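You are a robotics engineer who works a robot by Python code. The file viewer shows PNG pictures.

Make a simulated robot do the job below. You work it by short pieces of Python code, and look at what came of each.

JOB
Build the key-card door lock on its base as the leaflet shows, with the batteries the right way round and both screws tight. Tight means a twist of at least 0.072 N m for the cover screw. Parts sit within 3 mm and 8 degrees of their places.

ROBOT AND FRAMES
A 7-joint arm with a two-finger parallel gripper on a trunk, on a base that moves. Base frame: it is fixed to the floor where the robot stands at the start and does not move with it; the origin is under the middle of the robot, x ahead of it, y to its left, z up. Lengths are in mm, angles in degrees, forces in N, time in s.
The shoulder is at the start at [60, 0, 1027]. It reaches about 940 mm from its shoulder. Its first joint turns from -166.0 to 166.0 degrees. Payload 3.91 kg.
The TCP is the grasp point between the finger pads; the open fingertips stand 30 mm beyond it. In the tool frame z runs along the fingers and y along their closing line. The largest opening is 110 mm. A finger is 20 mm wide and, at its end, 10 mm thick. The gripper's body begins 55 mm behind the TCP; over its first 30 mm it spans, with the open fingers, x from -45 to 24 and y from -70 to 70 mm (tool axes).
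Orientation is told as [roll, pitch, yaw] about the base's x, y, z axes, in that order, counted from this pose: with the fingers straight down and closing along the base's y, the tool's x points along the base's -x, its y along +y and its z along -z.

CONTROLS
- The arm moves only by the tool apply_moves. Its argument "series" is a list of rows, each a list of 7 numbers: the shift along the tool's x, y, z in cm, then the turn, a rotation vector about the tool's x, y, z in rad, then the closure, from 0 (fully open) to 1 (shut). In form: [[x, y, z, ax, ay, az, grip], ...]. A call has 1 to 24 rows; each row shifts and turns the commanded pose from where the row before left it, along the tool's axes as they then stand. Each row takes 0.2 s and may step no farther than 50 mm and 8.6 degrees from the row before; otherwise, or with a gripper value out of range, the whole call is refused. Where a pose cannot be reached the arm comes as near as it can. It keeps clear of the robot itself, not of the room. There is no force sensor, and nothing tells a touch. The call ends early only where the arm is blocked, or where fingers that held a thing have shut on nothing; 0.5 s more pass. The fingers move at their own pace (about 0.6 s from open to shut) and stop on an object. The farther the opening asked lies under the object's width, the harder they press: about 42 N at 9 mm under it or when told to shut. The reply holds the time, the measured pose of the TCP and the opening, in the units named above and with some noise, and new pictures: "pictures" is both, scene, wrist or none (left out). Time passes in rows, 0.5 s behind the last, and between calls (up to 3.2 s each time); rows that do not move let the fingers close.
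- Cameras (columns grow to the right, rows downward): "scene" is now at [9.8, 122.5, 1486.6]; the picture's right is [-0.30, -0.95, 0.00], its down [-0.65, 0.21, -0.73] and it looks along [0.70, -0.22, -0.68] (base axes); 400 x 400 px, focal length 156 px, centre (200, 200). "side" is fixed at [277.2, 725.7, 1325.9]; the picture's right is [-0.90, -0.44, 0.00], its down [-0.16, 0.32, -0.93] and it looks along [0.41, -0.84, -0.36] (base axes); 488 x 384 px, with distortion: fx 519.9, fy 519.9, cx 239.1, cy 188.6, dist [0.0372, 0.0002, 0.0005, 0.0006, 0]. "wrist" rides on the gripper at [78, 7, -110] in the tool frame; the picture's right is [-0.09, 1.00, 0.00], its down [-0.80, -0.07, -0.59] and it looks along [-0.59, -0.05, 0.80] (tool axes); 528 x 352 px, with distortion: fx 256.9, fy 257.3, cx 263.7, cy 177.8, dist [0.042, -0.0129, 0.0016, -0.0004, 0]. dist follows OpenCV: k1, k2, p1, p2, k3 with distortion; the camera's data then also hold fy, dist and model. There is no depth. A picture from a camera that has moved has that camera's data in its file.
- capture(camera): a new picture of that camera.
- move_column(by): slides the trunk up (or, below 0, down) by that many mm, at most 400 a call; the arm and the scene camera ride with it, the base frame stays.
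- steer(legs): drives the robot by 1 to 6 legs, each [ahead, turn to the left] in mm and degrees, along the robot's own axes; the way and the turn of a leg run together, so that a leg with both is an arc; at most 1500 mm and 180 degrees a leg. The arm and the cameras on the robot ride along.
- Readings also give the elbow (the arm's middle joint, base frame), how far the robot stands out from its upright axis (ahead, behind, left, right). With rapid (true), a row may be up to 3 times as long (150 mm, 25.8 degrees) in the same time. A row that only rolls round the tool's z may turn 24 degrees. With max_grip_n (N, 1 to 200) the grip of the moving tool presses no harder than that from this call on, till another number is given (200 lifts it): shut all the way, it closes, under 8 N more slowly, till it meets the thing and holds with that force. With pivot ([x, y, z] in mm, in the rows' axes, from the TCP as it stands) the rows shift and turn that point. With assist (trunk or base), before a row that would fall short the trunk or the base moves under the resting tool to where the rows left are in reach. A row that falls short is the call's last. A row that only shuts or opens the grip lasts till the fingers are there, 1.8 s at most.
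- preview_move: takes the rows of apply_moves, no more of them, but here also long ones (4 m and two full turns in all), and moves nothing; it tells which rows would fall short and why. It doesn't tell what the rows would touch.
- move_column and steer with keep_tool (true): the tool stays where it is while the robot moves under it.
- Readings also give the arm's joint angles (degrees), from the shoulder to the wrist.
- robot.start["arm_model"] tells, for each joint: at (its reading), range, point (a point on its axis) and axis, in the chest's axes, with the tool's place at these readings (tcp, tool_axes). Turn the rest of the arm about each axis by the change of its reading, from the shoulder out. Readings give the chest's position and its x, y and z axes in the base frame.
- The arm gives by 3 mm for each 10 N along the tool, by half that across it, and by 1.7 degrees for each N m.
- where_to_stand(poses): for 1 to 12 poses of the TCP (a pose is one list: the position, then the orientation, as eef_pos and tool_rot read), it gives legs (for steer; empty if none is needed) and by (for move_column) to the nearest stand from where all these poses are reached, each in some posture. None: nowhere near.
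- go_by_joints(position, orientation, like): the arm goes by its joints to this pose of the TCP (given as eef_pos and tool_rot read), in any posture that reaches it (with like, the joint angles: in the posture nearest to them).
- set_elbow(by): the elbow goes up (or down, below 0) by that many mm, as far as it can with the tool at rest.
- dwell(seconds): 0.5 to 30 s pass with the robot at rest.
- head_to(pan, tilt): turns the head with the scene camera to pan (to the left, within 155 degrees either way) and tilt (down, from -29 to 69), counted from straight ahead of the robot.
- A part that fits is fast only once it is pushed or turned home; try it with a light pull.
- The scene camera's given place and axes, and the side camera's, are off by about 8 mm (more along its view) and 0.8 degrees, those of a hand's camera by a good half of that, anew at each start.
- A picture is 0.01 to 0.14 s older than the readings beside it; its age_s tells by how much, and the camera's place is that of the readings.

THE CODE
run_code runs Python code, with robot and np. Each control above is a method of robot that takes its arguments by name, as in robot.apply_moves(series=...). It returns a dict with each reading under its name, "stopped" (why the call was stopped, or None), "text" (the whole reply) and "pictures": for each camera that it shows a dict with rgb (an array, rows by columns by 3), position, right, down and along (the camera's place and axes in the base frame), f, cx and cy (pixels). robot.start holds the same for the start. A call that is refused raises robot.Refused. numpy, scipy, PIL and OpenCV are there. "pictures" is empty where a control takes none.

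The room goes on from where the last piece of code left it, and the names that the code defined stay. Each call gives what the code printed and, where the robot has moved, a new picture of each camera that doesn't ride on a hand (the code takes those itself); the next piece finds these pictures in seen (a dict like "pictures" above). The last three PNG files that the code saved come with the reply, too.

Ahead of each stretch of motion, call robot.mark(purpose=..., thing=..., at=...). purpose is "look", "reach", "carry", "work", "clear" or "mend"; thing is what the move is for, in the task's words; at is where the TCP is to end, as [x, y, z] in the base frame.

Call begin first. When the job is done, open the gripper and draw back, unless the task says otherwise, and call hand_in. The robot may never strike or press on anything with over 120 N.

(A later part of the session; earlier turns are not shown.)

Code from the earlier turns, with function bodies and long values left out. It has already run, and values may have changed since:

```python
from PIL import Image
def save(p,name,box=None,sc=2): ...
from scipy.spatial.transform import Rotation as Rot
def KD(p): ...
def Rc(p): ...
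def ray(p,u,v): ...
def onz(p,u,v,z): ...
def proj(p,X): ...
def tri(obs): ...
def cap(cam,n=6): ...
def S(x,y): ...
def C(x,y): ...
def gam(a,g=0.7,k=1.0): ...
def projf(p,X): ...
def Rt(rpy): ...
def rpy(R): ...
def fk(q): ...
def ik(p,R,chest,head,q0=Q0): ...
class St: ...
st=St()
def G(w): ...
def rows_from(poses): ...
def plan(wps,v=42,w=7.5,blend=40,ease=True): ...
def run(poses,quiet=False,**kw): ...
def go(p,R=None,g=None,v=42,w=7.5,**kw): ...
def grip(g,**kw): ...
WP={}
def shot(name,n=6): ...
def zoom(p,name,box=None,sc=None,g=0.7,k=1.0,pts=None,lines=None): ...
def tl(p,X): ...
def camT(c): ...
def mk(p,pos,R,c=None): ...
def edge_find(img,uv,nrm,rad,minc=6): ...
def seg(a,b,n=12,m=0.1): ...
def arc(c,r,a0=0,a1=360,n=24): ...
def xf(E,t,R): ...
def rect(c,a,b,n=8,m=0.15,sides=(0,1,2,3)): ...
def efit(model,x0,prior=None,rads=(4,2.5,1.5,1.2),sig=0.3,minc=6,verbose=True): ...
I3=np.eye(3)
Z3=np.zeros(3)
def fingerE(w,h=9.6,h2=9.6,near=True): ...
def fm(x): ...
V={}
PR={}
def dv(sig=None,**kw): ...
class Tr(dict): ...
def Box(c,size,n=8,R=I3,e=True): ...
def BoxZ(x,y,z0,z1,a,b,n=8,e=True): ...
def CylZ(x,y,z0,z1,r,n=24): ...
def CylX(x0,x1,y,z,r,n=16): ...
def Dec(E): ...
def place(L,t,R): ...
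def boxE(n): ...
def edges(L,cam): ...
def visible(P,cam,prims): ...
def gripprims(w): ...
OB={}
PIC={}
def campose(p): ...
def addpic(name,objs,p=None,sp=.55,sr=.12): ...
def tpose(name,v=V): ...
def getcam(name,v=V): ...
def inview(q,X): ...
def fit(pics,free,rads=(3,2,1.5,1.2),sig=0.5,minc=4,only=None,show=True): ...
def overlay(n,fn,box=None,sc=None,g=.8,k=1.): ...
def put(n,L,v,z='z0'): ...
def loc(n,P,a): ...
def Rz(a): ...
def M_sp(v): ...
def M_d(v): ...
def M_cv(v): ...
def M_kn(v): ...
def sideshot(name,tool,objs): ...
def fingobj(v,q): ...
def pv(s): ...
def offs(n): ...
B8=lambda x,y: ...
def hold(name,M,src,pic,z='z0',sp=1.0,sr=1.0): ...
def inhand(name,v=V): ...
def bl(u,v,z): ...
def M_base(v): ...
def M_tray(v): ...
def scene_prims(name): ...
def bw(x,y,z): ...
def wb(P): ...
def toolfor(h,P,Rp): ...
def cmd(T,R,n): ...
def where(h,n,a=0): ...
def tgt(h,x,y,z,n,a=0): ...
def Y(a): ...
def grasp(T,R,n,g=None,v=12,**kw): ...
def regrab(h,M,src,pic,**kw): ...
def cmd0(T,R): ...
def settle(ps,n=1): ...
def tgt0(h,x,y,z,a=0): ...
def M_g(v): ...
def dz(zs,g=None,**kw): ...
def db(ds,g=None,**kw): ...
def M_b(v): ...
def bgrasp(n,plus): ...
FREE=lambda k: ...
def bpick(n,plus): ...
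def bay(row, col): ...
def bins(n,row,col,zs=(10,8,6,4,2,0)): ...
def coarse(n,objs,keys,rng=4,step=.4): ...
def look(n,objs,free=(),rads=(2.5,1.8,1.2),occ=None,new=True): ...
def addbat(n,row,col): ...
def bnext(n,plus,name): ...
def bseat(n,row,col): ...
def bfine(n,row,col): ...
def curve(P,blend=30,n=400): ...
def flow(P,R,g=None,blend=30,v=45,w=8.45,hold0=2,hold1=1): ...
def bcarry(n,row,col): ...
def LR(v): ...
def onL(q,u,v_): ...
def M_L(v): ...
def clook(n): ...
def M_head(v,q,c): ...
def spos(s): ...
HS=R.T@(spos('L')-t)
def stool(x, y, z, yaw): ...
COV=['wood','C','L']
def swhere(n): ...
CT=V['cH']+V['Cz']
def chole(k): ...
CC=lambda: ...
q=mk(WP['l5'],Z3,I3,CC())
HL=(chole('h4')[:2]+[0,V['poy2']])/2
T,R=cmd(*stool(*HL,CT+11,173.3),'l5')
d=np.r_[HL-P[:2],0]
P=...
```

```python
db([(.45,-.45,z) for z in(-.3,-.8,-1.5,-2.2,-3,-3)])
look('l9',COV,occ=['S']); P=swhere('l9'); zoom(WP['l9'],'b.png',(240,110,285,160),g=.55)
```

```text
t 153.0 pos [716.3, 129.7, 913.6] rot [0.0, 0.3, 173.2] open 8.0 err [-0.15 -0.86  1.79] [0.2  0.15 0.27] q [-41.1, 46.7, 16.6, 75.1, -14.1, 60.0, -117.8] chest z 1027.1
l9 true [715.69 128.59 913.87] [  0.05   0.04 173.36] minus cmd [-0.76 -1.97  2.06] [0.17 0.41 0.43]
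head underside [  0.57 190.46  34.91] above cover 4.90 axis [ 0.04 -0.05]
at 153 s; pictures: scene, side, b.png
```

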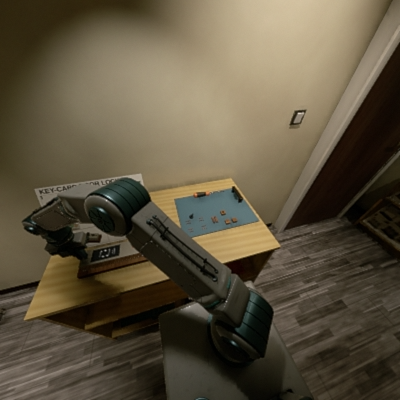

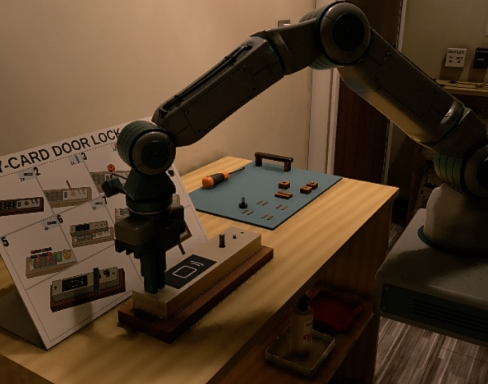

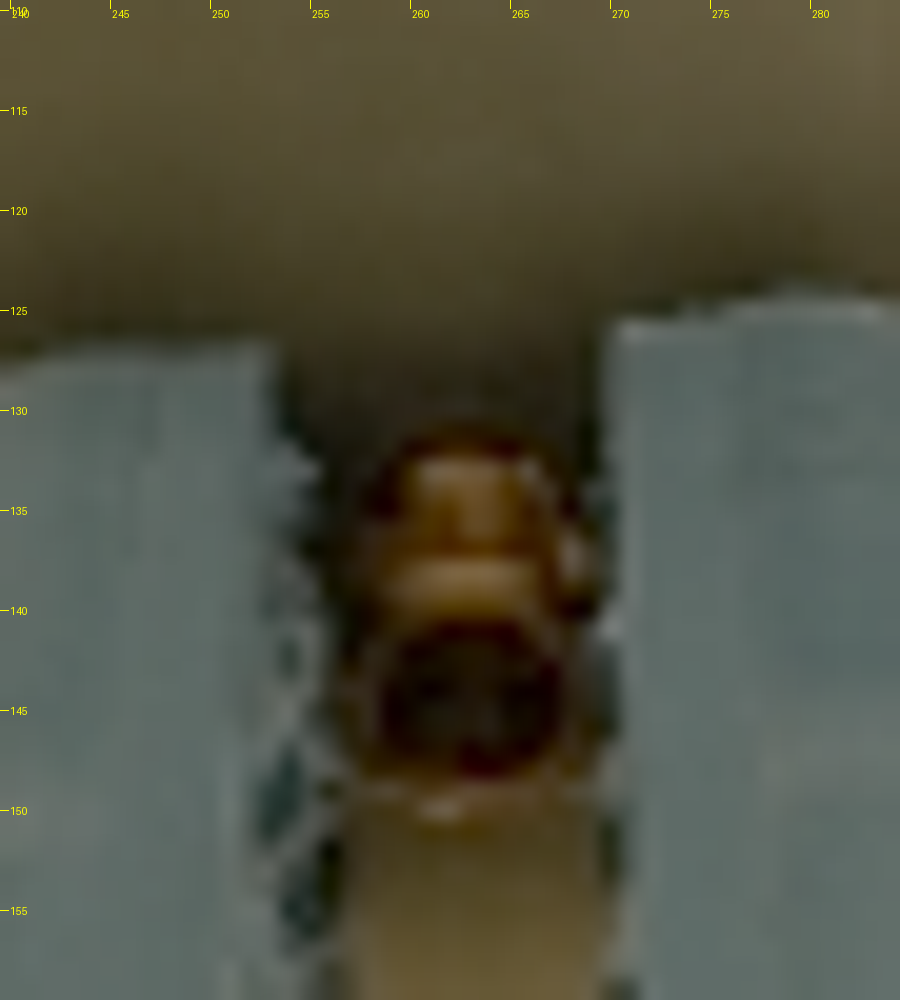

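```python
p=cap('wrist',24); WP['l9']['rgb']=p['rgb']
def strip(names,fn,box=(250,120,276,156),sc=13,g=.5,k=1.6,marks=None):
    ims=[]
    for n in names:
        q=getcam(n); L=[projf(q,np.array([bw(*(chole(marks)+[3*np.cos(a),3*np.sin(a),CT])) for a in np.linspace(0,6.3,30)]))] if marks else None
        zoom(WP[n],'/tmp/z.png',box,sc,g,k,lines=L); ims.append(np.array(Image.open('/tmp/z.png')))
    Image.fromarray(np.hstack(ims)).save(fn)
strip(['l4','l5','l8','l9'],'a.png'); strip(['l5','l7','l8','l9'],'b.png',marks='h4')
sideshot('sl9','l9',['fing','C','wood']); overlay('sl9','c.png',(125,250,185,310))
```

```text
at 153 s; pictures: z.png, b.png, c.png
```

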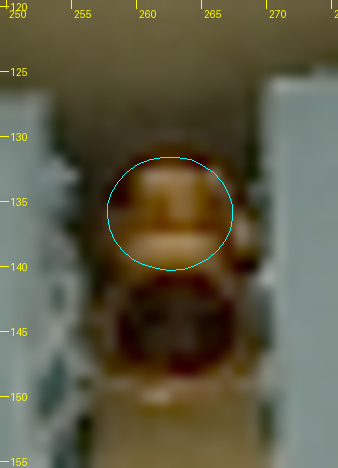

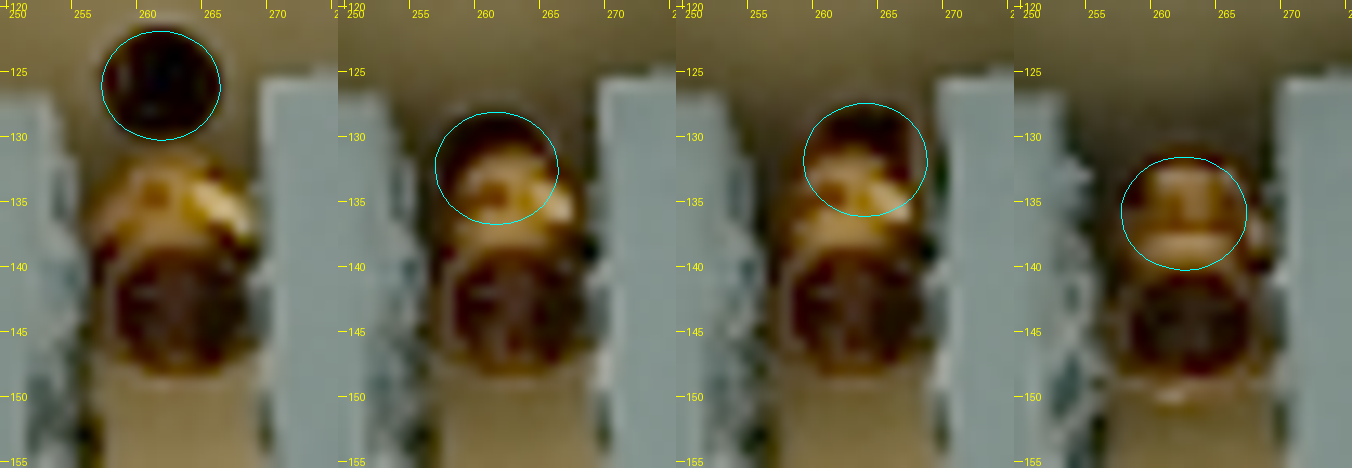

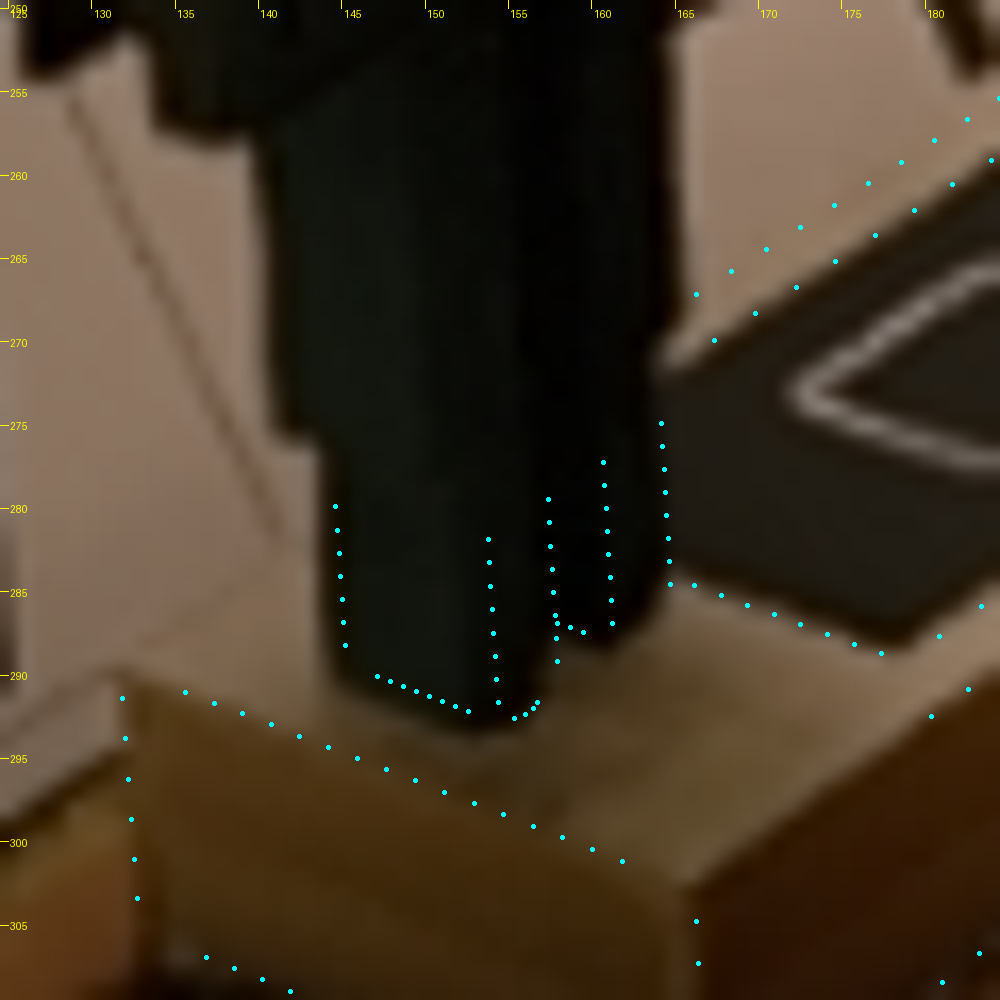

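```python
def strip(names,fn,box=(250,120,276,156),sc=13,g=.5,k=1.6,marks=None):
    ims=[]
    for n in names:
        q=getcam(n); L=[projf(q,np.array([bw(*(chole(marks)+[3*np.cos(a),3*np.sin(a),CT])) for a in np.linspace(0,6.3,30)]))] if marks else None
        zoom(WP[n],fn,box,sc,g,k,lines=L); ims.append(np.array(Image.open(fn)))
    Image.fromarray(np.hstack(ims)).save(fn)
db([(-.2,0,z) for z in(-.5,-1,-1.5,-1.5)])
look('l10',COV,occ=['S']); P=swhere('l10'); strip(['l4','l8','l9','l10'],'a.png')
```

```text
t 153.9 pos [716.8, 130.3, 912.4] rot [0.1, 0.3, 173.2] open 7.9 err [ 0.55 -0.28  2.09] [0.1  0.16 0.27] q [-41.2, 46.8, 16.5, 75.3, -14.2, 59.8, -117.7] chest z 1027.1
l10 true [715.71 128.78 912.5 ] [  0.11   0.39 173.29] minus cmd [-0.54 -1.8   2.19] [0.08 0.07 0.36]
head underside [  0.77 190.62  33.54] above cover 3.54 axis [ 0.39 -0.11]
at 154 s; pictures: scene, side, a.png
```

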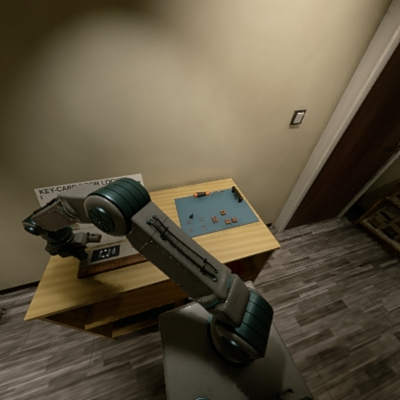

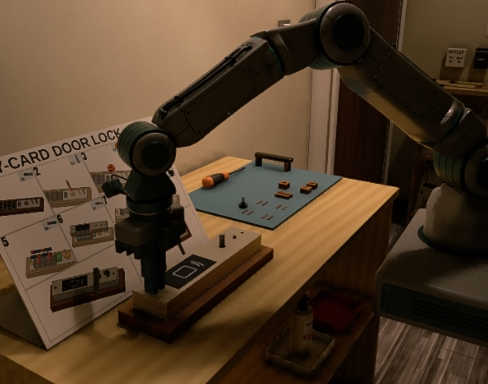

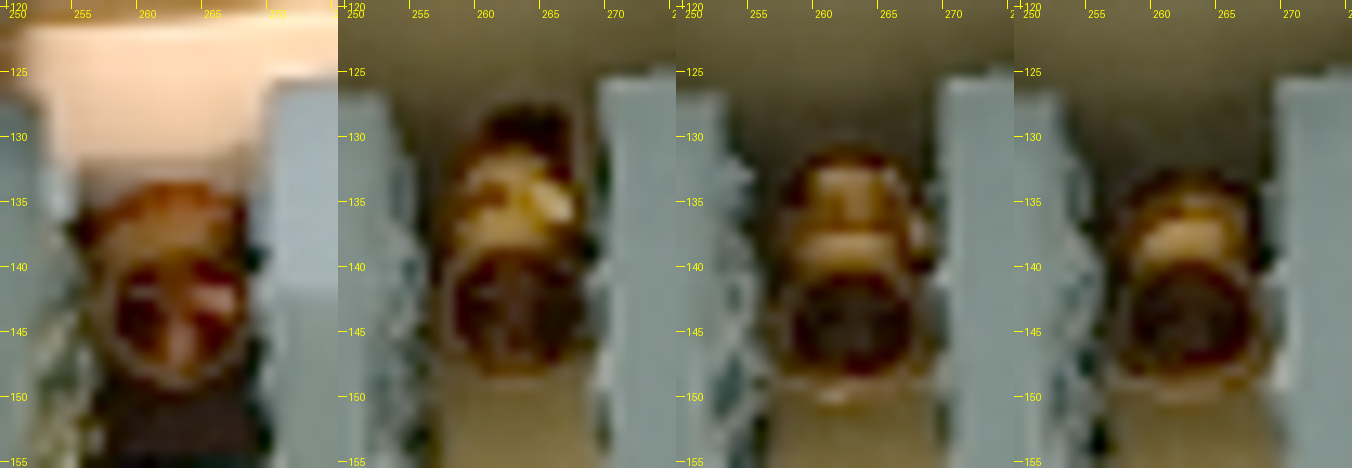

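```python
db([(-.3,0,z) for z in(-.6,-1.2,-1.8,-1.8)])
look('l11',COV,occ=['S']); P=swhere('l11'); strip(['l4','l9','l10','l11'],'a.png')
```

```text
t 154.8 pos [716.7, 130.4, 912.4] rot [0.2, 0.5, 173.3] open 7.8 err [ 0.75 -0.22  3.89] [-0.03 -0.03  0.37] q [-41.3, 46.8, 16.4, 75.3, -14.4, 59.8, -117.5] chest z 1027.1
l11 true [715.53 128.82 912.5 ] [  0.16   0.59 173.32] minus cmd [-0.42 -1.8   3.99] [-0.   -0.13  0.39]
head underside [  0.7  190.6   33.54] above cover 3.54 axis [ 0.59 -0.16]
at 155 s; pictures: scene, side, a.png
```

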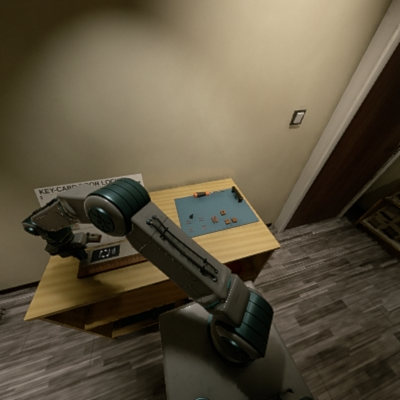

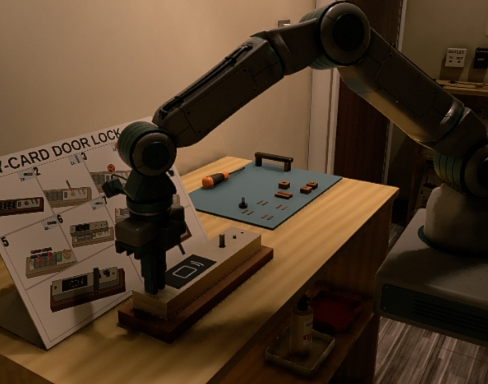

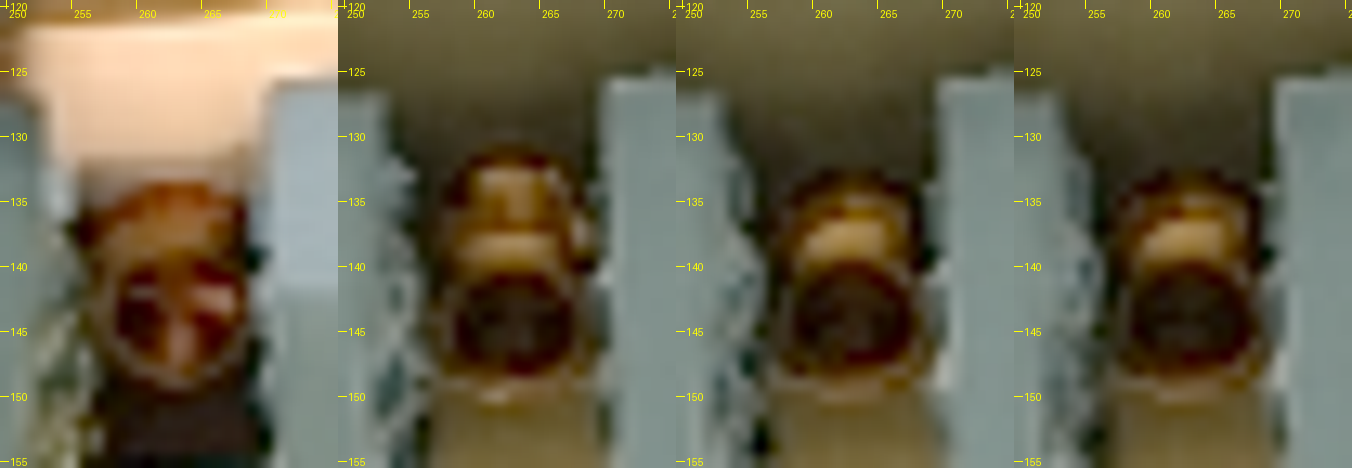

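```python
def roll(a,dzv=0,step=23,g=None,d=(0,0),**kw):
    n=int(np.ceil(abs(a)/step))
    return run([(st.p+Rz(V['Ba'])@np.array([d[0],d[1],dzv])*(i+1)/n,st.R@Rz(a*(i+1)/n),st.g if g is None else g) for i in range(n)],**kw)
robot.mark(purpose='work',thing='first cover screw',at=(st.p).tolist())
try: roll(90,-.2)
except robot.Refused as e: print(e); roll(90)
look('l12',COV,['Cx','Cy','Ca'],occ=['S']); P=swhere('l12'); pv('Cx Cy Ca'); strip(['l4','l11','l12'],'a.png'); overlay('l12','b.png',(0,0,528,240))
```

```text
t 156.1 pos [716.4, 130.3, 912.1] rot [-0.5, 0.3, 83.2] open 7.8 err [ 0.45 -0.32  3.79] [-0.13 -0.02  0.27] q [-53.3, 45.8, -3.9, 75.3, 2.6, 58.9, -38.3] chest z 1026.6
l12 true [715.09 130.51 912.2 ] [-0.5   0.29 83.31] minus cmd [-0.87 -0.11  3.9 ] [-0.12 -0.02  0.38]
head underside [  0.31 191.35  33.25] above cover 3.25 axis [ 0.5  -0.29]
Cx=-0.07 Cy=61.42 Ca=-0.41
at 156 s; pictures: scene, side, a.png, b.png
```

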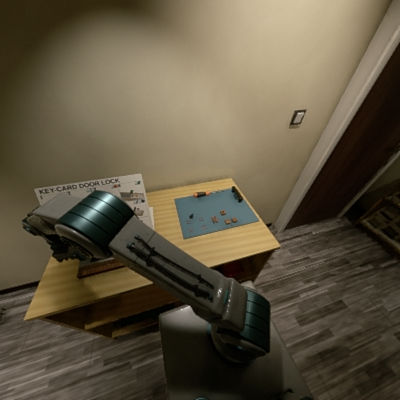

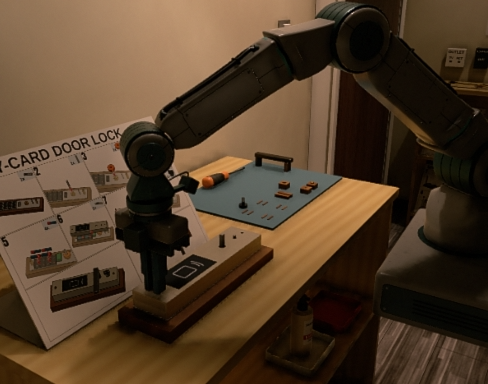

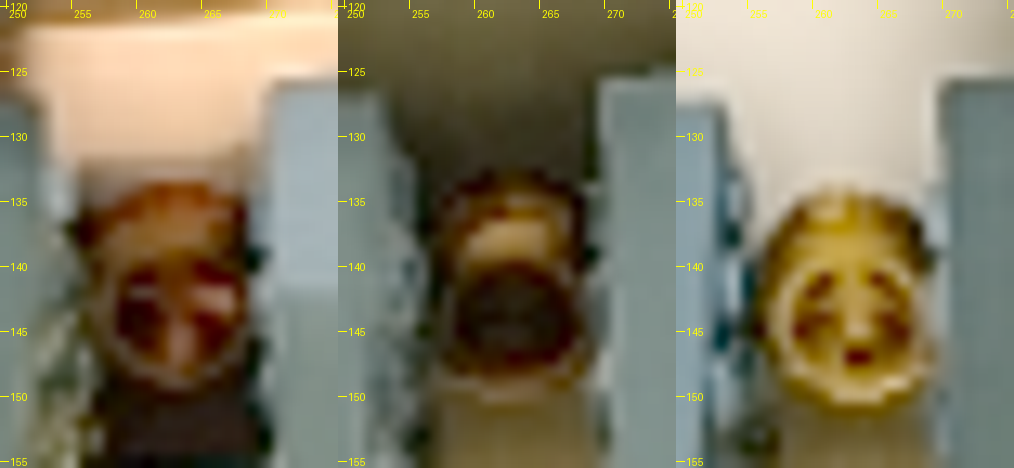

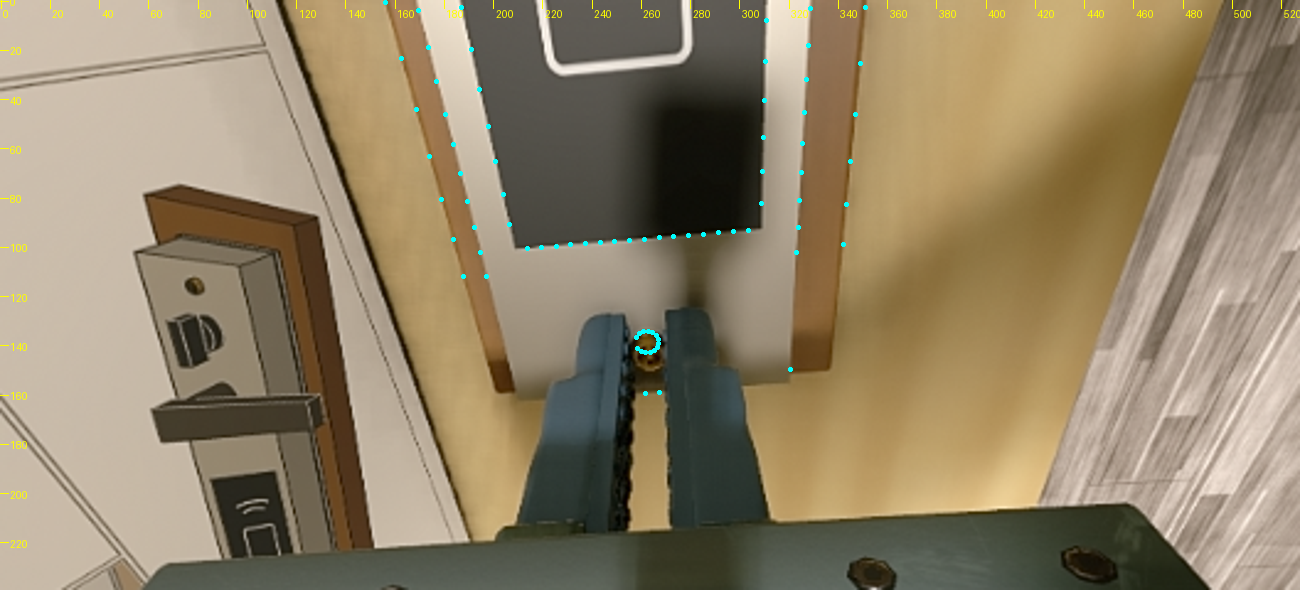

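```python
def M_cv2(v):
    L=M_cv(v); H=v['cH']
    return [BoxZ(0,0,0,H,v['cA'],v['cB'],e=False),L[1],Dec(np.r_[rect([0,0,H],v['cA'],v['cB'],24,.02,(0,2)),rect([0,0,H],v['cA'],v['cB'],60,.01,(1,3))]),
            Dec(np.concatenate([seg([a*v['cA']/2,b*v['cB']/2,0],[a*v['cA']/2,b*v['cB']/2,H],6) for a in(1,-1) for b in(1,-1)]))]
OB['C']=lambda v,q:put('B',place(M_cv2(v),[v['Cx'],v['Cy'],v['Cz']],Rz(v['Ca'])),v,'zp')
OB['wood']=lambda v,q:put('B',[BoxZ(0,v['wy'],-v['plT']-v['wH'],-v['plT'],v['wA'],v['wB'],e=False),Dec(np.r_[rect([0,v['wy'],-v['plT']],v['wA'],v['wB'],36,.02,(0,2)),rect([0,v['wy'],-v['plT']],v['wA'],v['wB'],50,.01,(1,3))]),CylZ(0,v['piy'],0,v['piH'],v['pir'],12)],v,'zp')
V.update(Cx=.27,Cy=60.01,Ca=-.14)
for k in('Cx','Cy'): PR[k]=(V[k],.4)
PR['Ca']=(V['Ca'],.2)
for n in('l11','l12'): look(n,COV,occ=['S'],new=False); swhere(n)
pr=robot.preview_move(series=[[0,0,0,0,0,np.radians(23),1]]*11); print(pr['text'])
roll(220,-.5)
look('l13',COV,occ=['S']); P=swhere('l13'); strip(['l4','l12','l13'],'a.png'); overlay('l13','b.png',(0,0,528,240))
```

```text
l11 true [715.57 128.79 912.24] [  0.23   0.44 173.28] minus cmd [-0.38 -1.82  3.74] [-0.05  0.03  0.35]
head underside [  0.66 190.55  33.28] above cover 3.28 axis [ 0.44 -0.23]
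l12 true [714.69 129.2  912.09] [-0.56  0.33 83.48] minus cmd [-1.26 -1.42  3.78] [-0.16 -0.08  0.55]
head underside [  0.11 189.99  33.14] above cover 3.14 axis [ 0.57 -0.33]
would fall short: row 11 (row 11: joint 7 at its end (1 is at the shoulder); short by 1.0 mm and 4.0 degrees; another posture of the arm reaches the last pose; with assist the robot looks for a place from which the rows are in reach)
t 158.6 pos [715.9, 130.3, 910.0] rot [0.3, 0.2, -137.4] open 7.8 err [-0.05 -0.32  2.19] [ 0.15  0.09 -0.33] q [-78.9, 56.8, -52.4, 75.3, 45.0, 68.9, 157.0] chest z 1027.0
l13 true [715.66 128.29 909.05] [   0.12   -0.03 -136.53] minus cmd [-0.29 -2.33  1.24] [0.12 0.38 0.54]
head underside [  0.09 190.12  30.09] above cover 0.08 axis [ 0.08 -0.1 ]
at 159 s; pictures: scene, side, a.png, b.png
```

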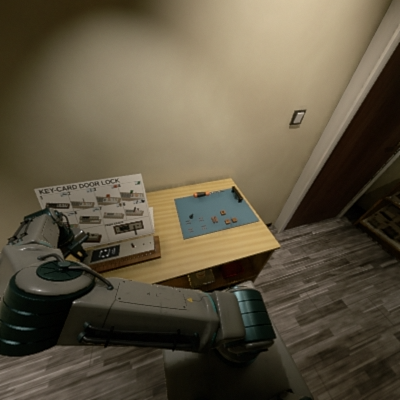

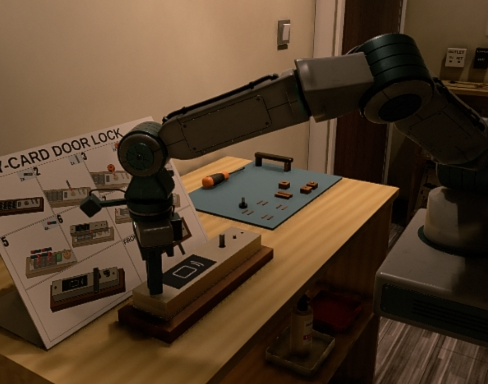

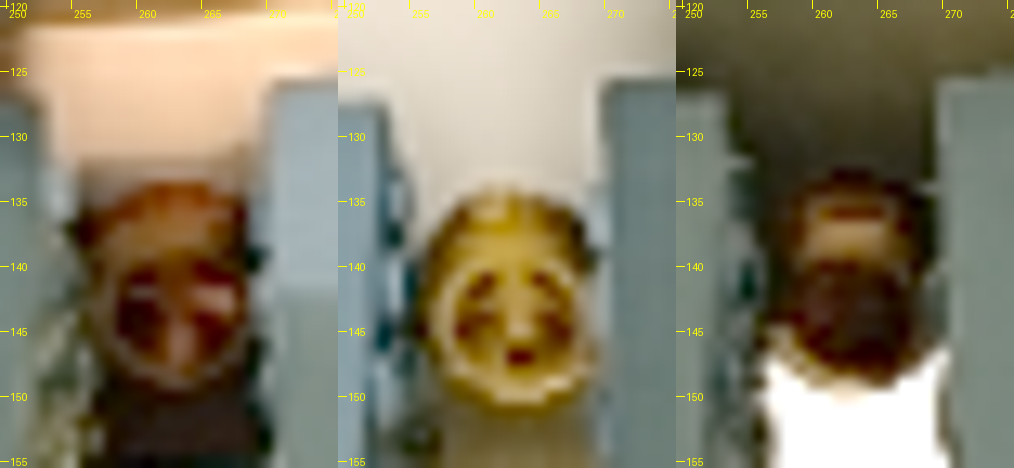

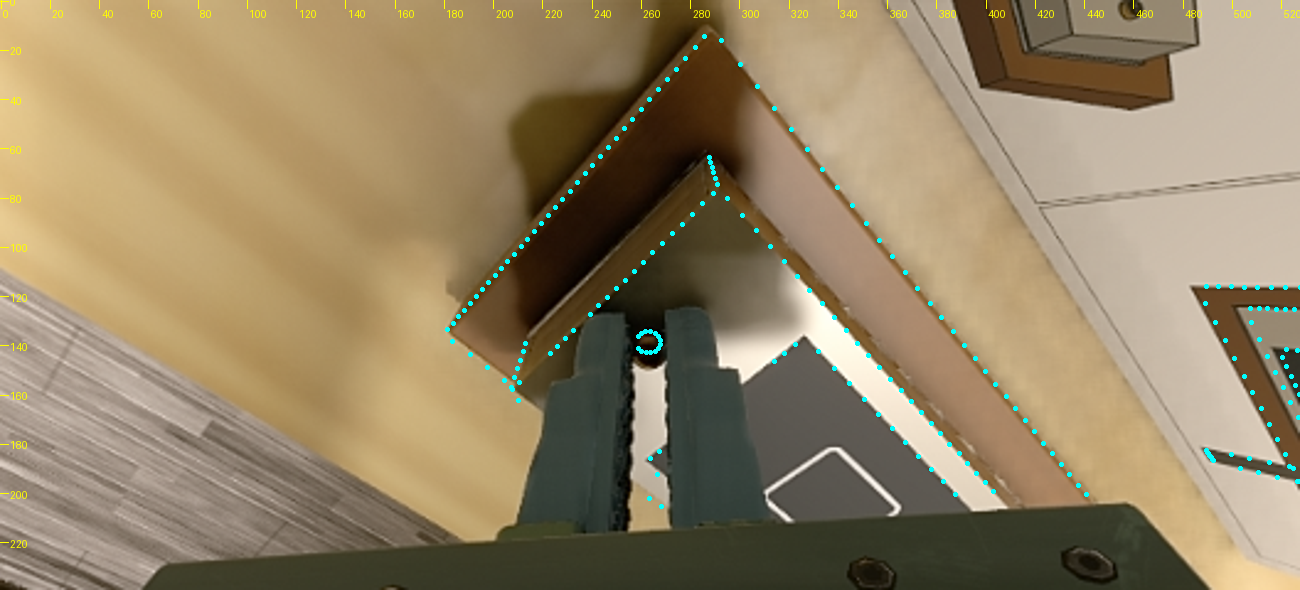

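```python
def fingobj(v,q):
    w=q['open']/2; E=[]; Z=v['ftip']
    for s in(1,-1):
        for y in(w,w+9):
            E+=[seg([9.5,s*y,8],[9.5,s*y,Z],8),seg([-9.5,s*y,8],[-9.5,s*y,Z],8),seg([9.5,s*y,Z],[-9.5,s*y,Z],8,.2)]
    return place([Dec(np.concatenate(E))]+[BoxZ(0,s*(w+4.5),-55,Z,19,9,e=False) for s in(1,-1)]+[BoxZ(0,s*(w+7),-55,7,18,14,e=False) for s in(1,-1)]+[BoxZ(-10,0,-85,-54,68,142,e=False)],q['tp'],q['tR'])
dv(1,ftip=31); OB['fing']=fingobj
sideshot('sl13','l13',['fing','C','wood'])
for n in('l11','l12','l13'): print(campose(WP[n])[0],rpy(campose(WP[n])[1]),WP[n]['mp'])
for k in('Cx','Cy'): PR[k]=(V[k],1)
PR['Ca']=(V['Ca'],1)
sv=dict(V)
for n in('sl5','sl9','sl13'): fit([n],['Cx','Cy','Ca'],only=['C'],rads=(2,1.5,1.2)); V.update(sv)
for i in range(6): V['l13_%d'%i]=0
fit(['l13','sl13'],['Cx','Cy','Ca','l13_*'],rads=(3,2,1.5,1.2)); swhere('l13'); offs('l13'); print(chole('h4'),chole('h1'))
overlay('l13','b.png',(150,0,528,220)); overlay('sl13','c.png',(110,200,280,350))
d=np.abs(PIC['sl13']['p']['rgb']-PIC['sl9']['p']['rgb']); zoom(dict(rgb=d*4),'a.png',(110,200,280,350),g=1)
```

```text
[715.86 130.8  911.42] [  0.16   0.49 173.26] [716.7 130.4 912.4]
[715.14 130.41 910.69] [-0.52  0.28 83.32] [716.4 130.3 912.1]
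[714.64 131.14 910.16] [   0.16    0.23 -137.21] [715.9 130.3 910. ]
sl5/C:285,0.17
Ca=-0.20(0.07) Cx=0.51(0.11) Cy=59.91(0.15)
sl9/C:260,0.18
Ca=-0.23(0.07) Cx=0.60(0.12) Cy=60.22(0.17)
sl13/C:259,0.18
Ca=-0.25(0.07) Cx=0.56(0.12) Cy=60.24(0.17)
l13/wood:70,0.27 l13/C:87,0.32 l13/L:38,0.16 sl13/fing:43,0.44 sl13/C:260,0.20 sl13/wood:101,0.17
Ca=-0.14(0.05) Cx=0.10(0.09) Cy=60.65(0.09) l13_0=0.62(0.14) l13_1=-1.10(0.10) l13_2=0.96(0.19) l13_3=0.25(0.08) l13_4=0.19(0.10) l13_5=0.64(0.03)
head underside [  0.17 191.66  32.09] above cover 2.08 axis [0.1  0.24]
l13 true [715.89 129.62 911.04] [  -0.08    0.25 -136.67] minus cmd [-0.06 -1.    3.24] [0.46 0.32 0.41]
[  0.42 191.41   0.  ] [ -0.22 -70.21   0.  ]
at 159 s; pictures: b.png, c.png, a.png
```

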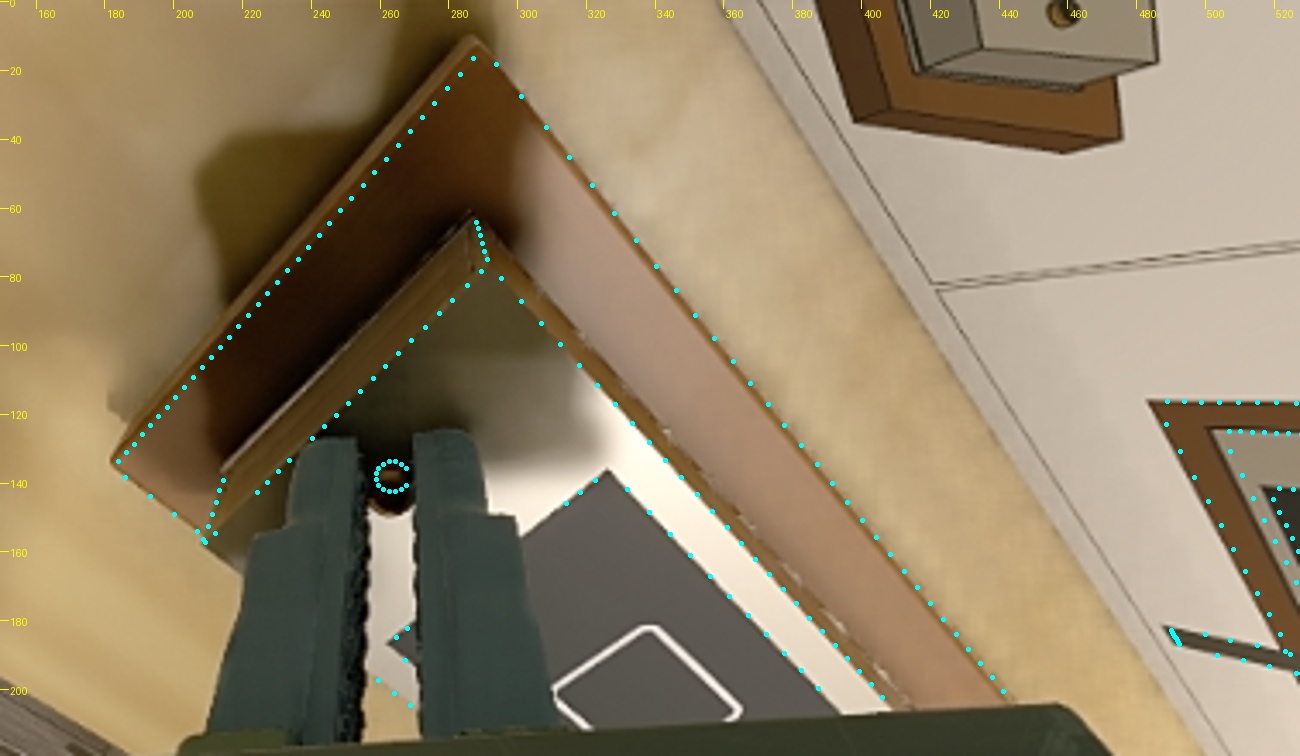

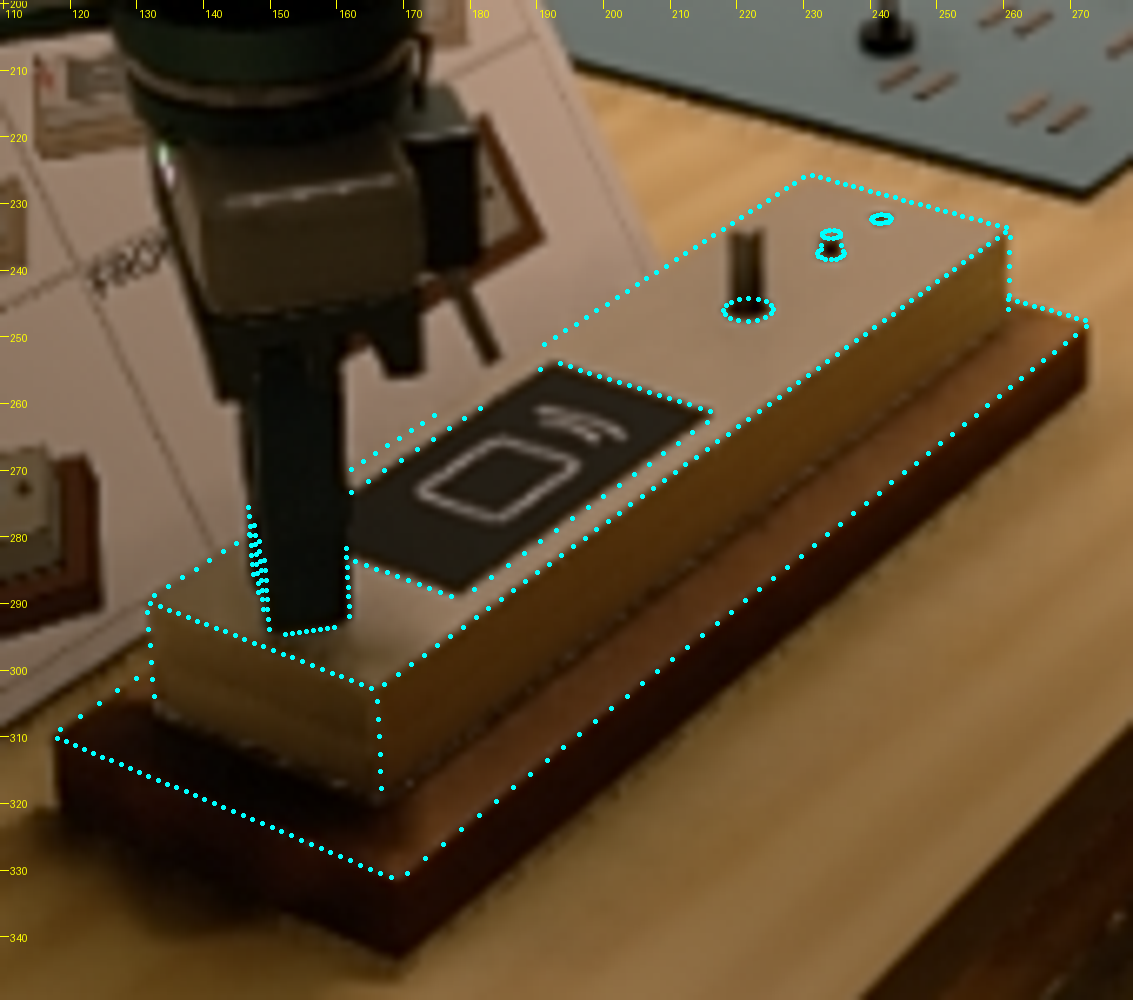

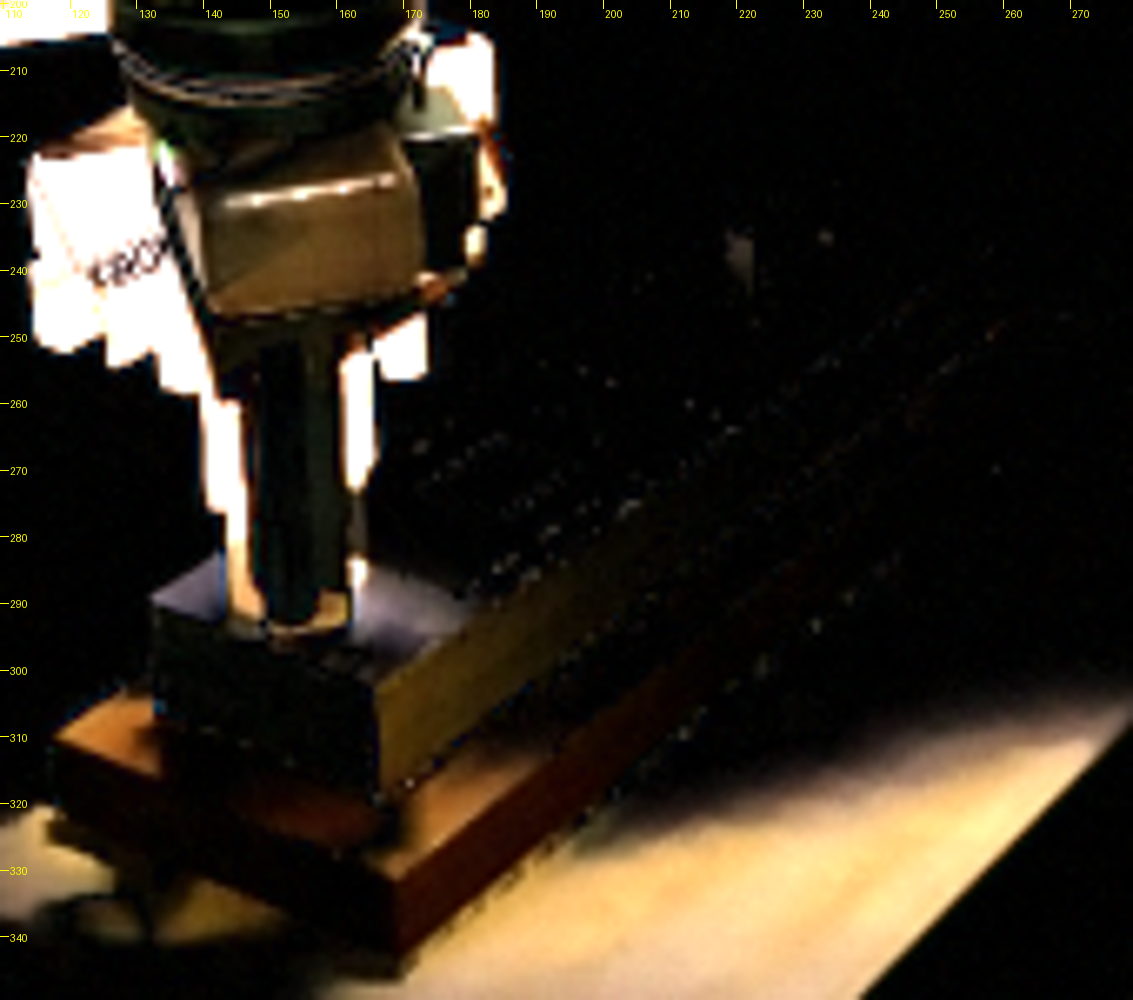

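```python
V.update(Cx=.27,Cy=60.01,Ca=-.14)
run([(st.p+[0,0,1.8],st.R,G(17))]*2)
roll(-310)
look('l14',COV,occ=['S']); P=swhere('l14')
fit(['l5','l7','l11','l12','l13','l14','c9','sl5','sl13'],['wA','wB','wy','l5_*','l7_*','l11_*','l12_*','l13_*','l14_*','c9_*','Cx','Cy','Ca','ftip'],rads=(2,1.5,1.2),show=False); pv('wA wB wy Cx Cy Ca ftip')
for n in('l11','l12','l13','l14'): swhere(n)
strip(['l4','l11','l14'],'a.png',box=(245,120,281,156),sc=12)
```

```text
t 159.2 pos [714.4, 131.5, 912.8] rot [0.2, 0.2, -137.1] open 17.0 err [-1.55  0.88  3.19] [ 0.22  0.16 -0.03] q [-78.9, 56.7, -52.3, 75.3, 44.9, 69.0, 156.7] chest z 1026.9
t 162.4 pos [714.3, 130.2, 913.4] rot [0.1, 0.5, 173.3] open 17.0 err [-1.65 -0.42  3.79] [ 0.07 -0.04  0.37] q [-42.2, 46.3, 14.8, 75.5, -12.9, 59.6, -118.4] chest z 1026.2
l14 true [714.49 129.12 913.12] [  0.16   0.51 173.27] minus cmd [-1.46 -1.49  3.51] [ 0.01 -0.04  0.34]
head underside [ -0.42 190.79  34.16] above cover 4.16 axis [ 0.51 -0.16]
wA=108.10 wB=327.24 wy=60.18 Cx=0.63 Cy=60.01 Ca=-0.23 ftip=31.95
head underside [  1.18 190.55  33.34] above cover 3.34 axis [ 0.52 -0.22]
head underside [  0.61 190.    33.14] above cover 3.13 axis [ 0.41 -0.34]
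head underside [  1.12 191.41  33.02] above cover 3.01 axis [0.24 0.32]
head underside [  0.11 190.8   34.17] above cover 4.16 axis [ 0.56 -0.18]
at 162 s; pictures: scene, side, a.png
```

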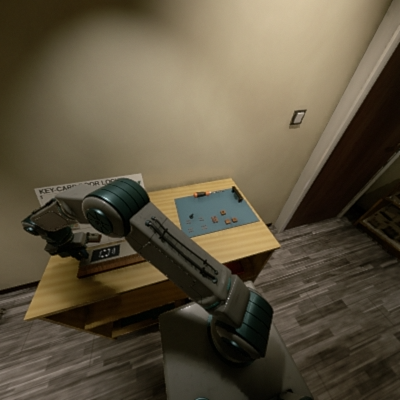

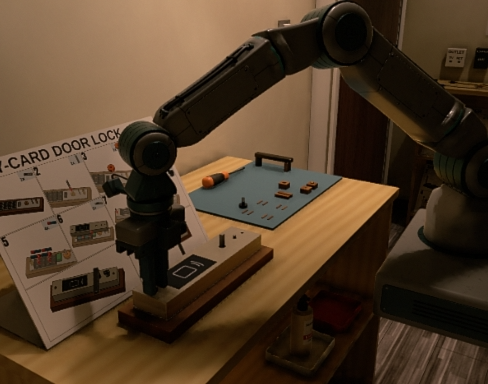

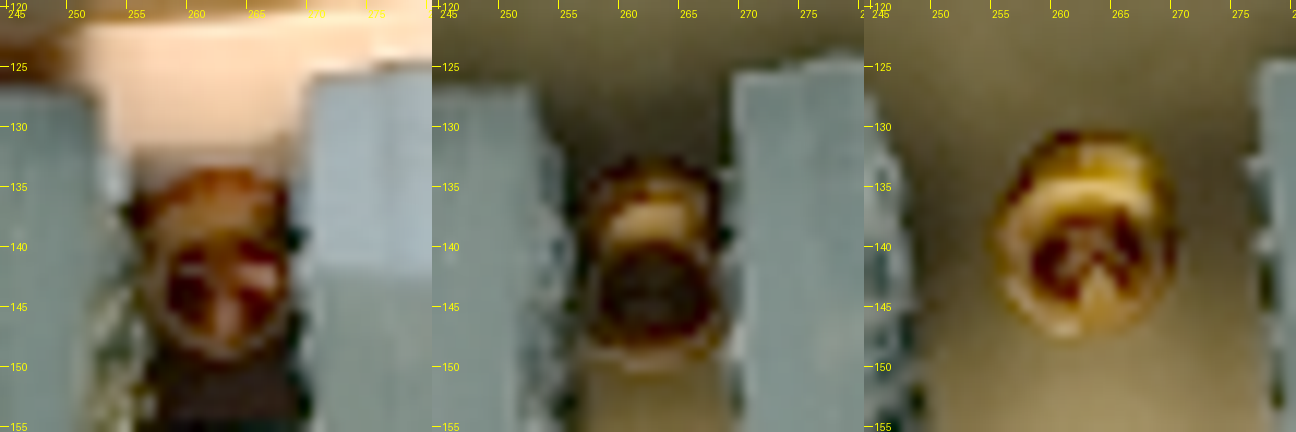

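```python
V.update(Cx=.4,Cy=60.01,Ca=-.17)
ps=[(st.p+Rz(V['Ba'])@np.array([.3,0,-1.6])*u,st.R@Rz(-40*u),st.g) for u in(.5,1,1)]; ps.append((ps[-1][0],ps[-1][1],1.0)); run(ps)
look('l15',COV,occ=['S']); P=swhere('l15'); sideshot('sl15','l15',['fing','C','wood'])
roll(360,-1.5,step=22.6)
look('l16',COV,occ=['S']); P=swhere('l16'); sideshot('sl16','l16',['fing','C','wood'])
strip(['l14','l15','l16'],'a.png',box=(245,120,281,156),sc=12); overlay('l16','b.png',(150,0,528,220))
```

```text
t 164.0 pos [713.9, 130.2, 911.0] rot [0.7, 0.2, -147.1] open 7.9 err [-2.35 -0.38  2.99] [-0.25 -0.1  -0.03] q [-36.9, 48.1, 24.3, 75.2, -21.3, 61.2, -152.9] chest z 1026.3
l15 true [715.32 128.68 909.51] [   1.09    0.32 -146.78] minus cmd [-0.93 -1.91  1.5 ] [-0.51 -0.42  0.28]
head underside [  0.3  190.2   30.55] above cover 0.54 axis [ 0.94 -0.63]
t 167.7 pos [715.7, 131.2, 910.4] rot [0.2, 0.3, -147.1] open 8.0 err [-0.55  0.62  3.89] [ 0.23  0.08 -0.03] q [-79.3, 57.2, -53.1, 75.4, 45.8, 69.1, 166.2] chest z 1026.8
l16 true [715.57 128.4  908.91] [   0.52    0.4  -146.25] minus cmd [-0.68 -2.18  2.41] [ 0.01 -0.18  0.82]
head underside [  0.4  190.24  29.96] above cover -0.05 axis [ 0.65 -0.14]
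at 168 s; pictures: scene, side, a.png, b.png
```

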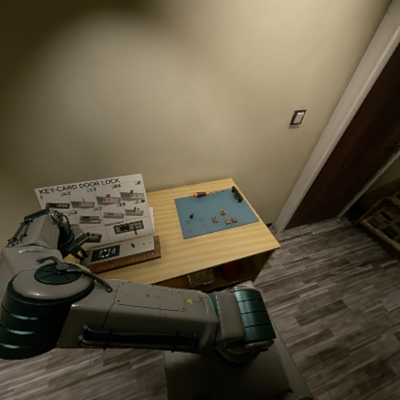

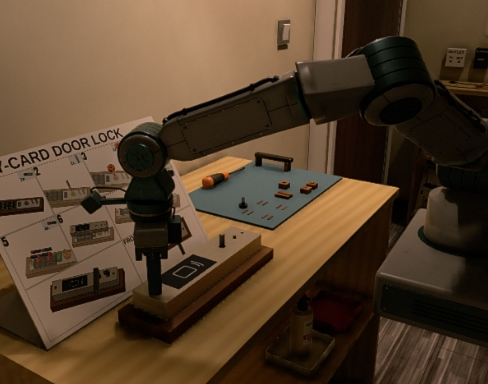

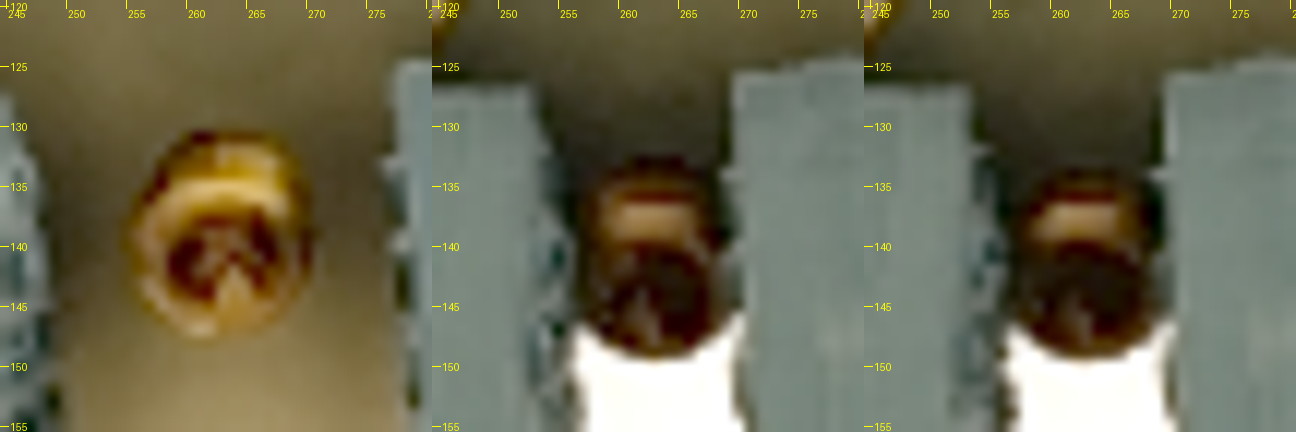

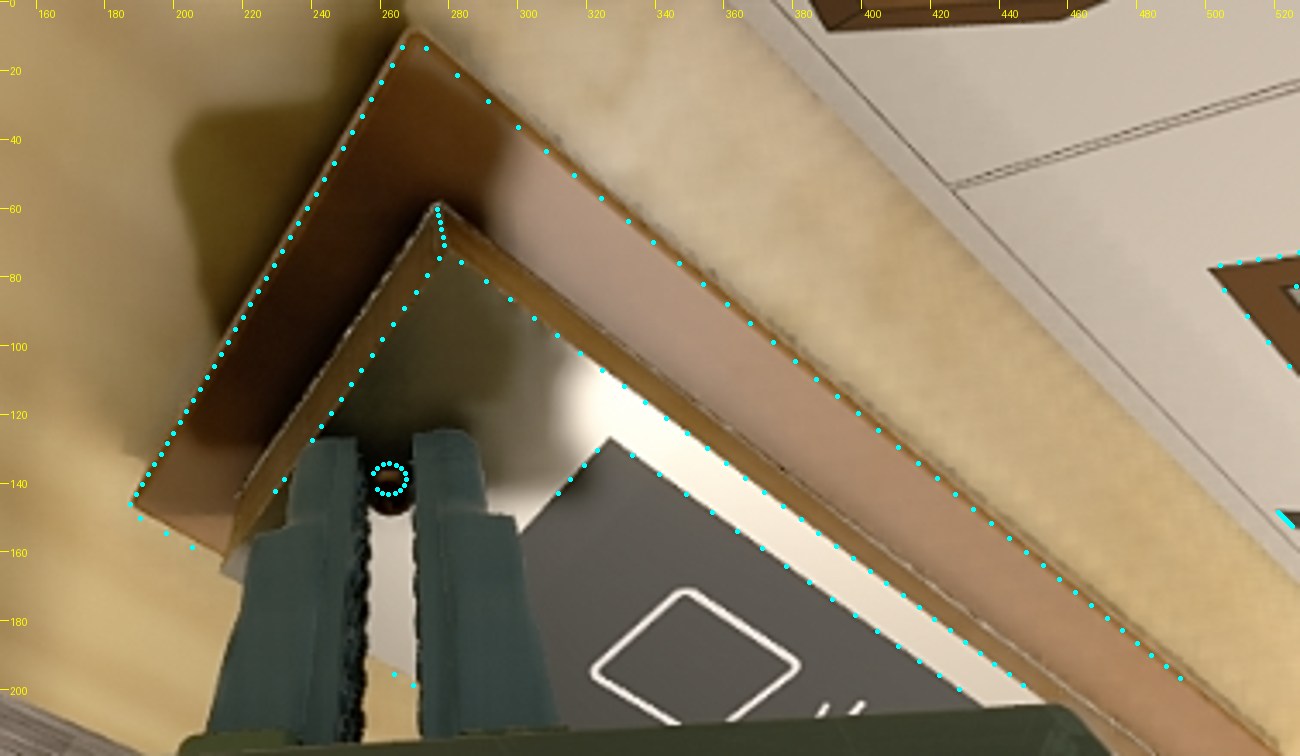

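```python
COV=['C','L']
def slook(n):
    look(n,COV,occ=['S']); P=swhere(n); p=WP[n]; a,Ra=campose(p)
    print('   read z %.2f %.2f  yaw lag %.2f %.2f'%(a[2],p['mp'][2],np.degrees(Rot.from_matrix(Ra@p['cR'].T).as_rotvec())[2],np.degrees(Rot.from_matrix(p['mR']@p['cR'].T).as_rotvec())[2])); return P
def rewind(a=360,up=.8,d=(0,0),close=True,**kw):
    n=int(np.ceil(a/23)); p1=st.p+Rz(V['Ba'])@np.array([d[0],d[1],up]); g=G(16)
    ps=[(p1,st.R,g)]*2+[(p1,st.R@Rz(-a*(i+1)/n),g) for i in range(n)]
    if close: ps+=[ps[-1],(p1,ps[-1][1],1.0)]
    return run(ps,**kw)
for n in('l11','l13','l15','l16'): look(n,COV,occ=['S'],new=False); swhere(n)
rewind(up=.7); slook('l17'); roll(360,-.8); slook('l18')
strip(['l16','l17','l18'],'a.png',box=(245,120,281,156),sc=12,k=2.5)
```

```text
l11 true [715.76 128.74 912.4 ] [  0.16   0.44 173.27] minus cmd [-0.19 -1.88  3.89] [0.02 0.03 0.34]
head underside [  0.85 190.55  33.44] above cover 3.44 axis [ 0.44 -0.16]
l13 true [716.22 129.12 911.58] [   0.09    0.22 -136.56] minus cmd [ 0.27 -1.5   3.77] [0.32 0.22 0.51]
head underside [  0.63 191.13  32.62] above cover 2.62 axis [0.21 0.11]
l15 true [715.77 129.09 911.01] [   0.65    0.16 -146.86] minus cmd [-0.48 -1.49  3.01] [-0.23 -0.04  0.21]
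head underside [  0.47 190.8   32.05] above cover 2.05 axis [ 0.54 -0.4 ]
l16 true [716.06 128.93 910.82] [  -0.01    0.36 -146.33] minus cmd [-0.19 -1.66  4.32] [0.43 0.15 0.75]
head underside [  0.62 191.03  31.87] above cover 1.86 axis [0.27 0.24]
t 172.8 pos [717.2, 130.3, 908.2] rot [0.6, 0.1, -146.6] open 8.0 err [ 0.95 -0.28  0.99] [-0.22  0.03  0.47] q [-37.2, 48.3, 23.7, 74.9, -20.8, 61.0, -153.8] chest z 1026.5
l17 true [717.06 129.88 908.8 ] [   0.55    0.16 -146.61] minus cmd [ 0.81 -0.7   1.59] [-0.14  0.01  0.46]
head underside [  1.62 191.78  29.84] above cover -0.17 axis [ 0.48 -0.32]
   read z 907.96 908.20  yaw lag 0.60 0.47
t 176.5 pos [717.6, 131.2, 908.7] rot [0.3, 0.0, -146.9] open 7.9 err [1.35 0.62 2.29] [-0.02  0.28  0.17] q [-79.6, 58.1, -54.4, 75.0, 46.9, 69.8, 165.6] chest z 1026.0
l18 true [717.12 129.81 908.5 ] [   0.29    0.06 -146.89] minus cmd [ 0.87 -0.77  2.09] [0.02 0.24 0.19]
head underside [  1.55 191.79  29.54] above cover -0.47 axis [ 0.23 -0.18]
   read z 908.00 908.70  yaw lag 0.31 0.17
at 177 s; pictures: scene, side, a.png
```

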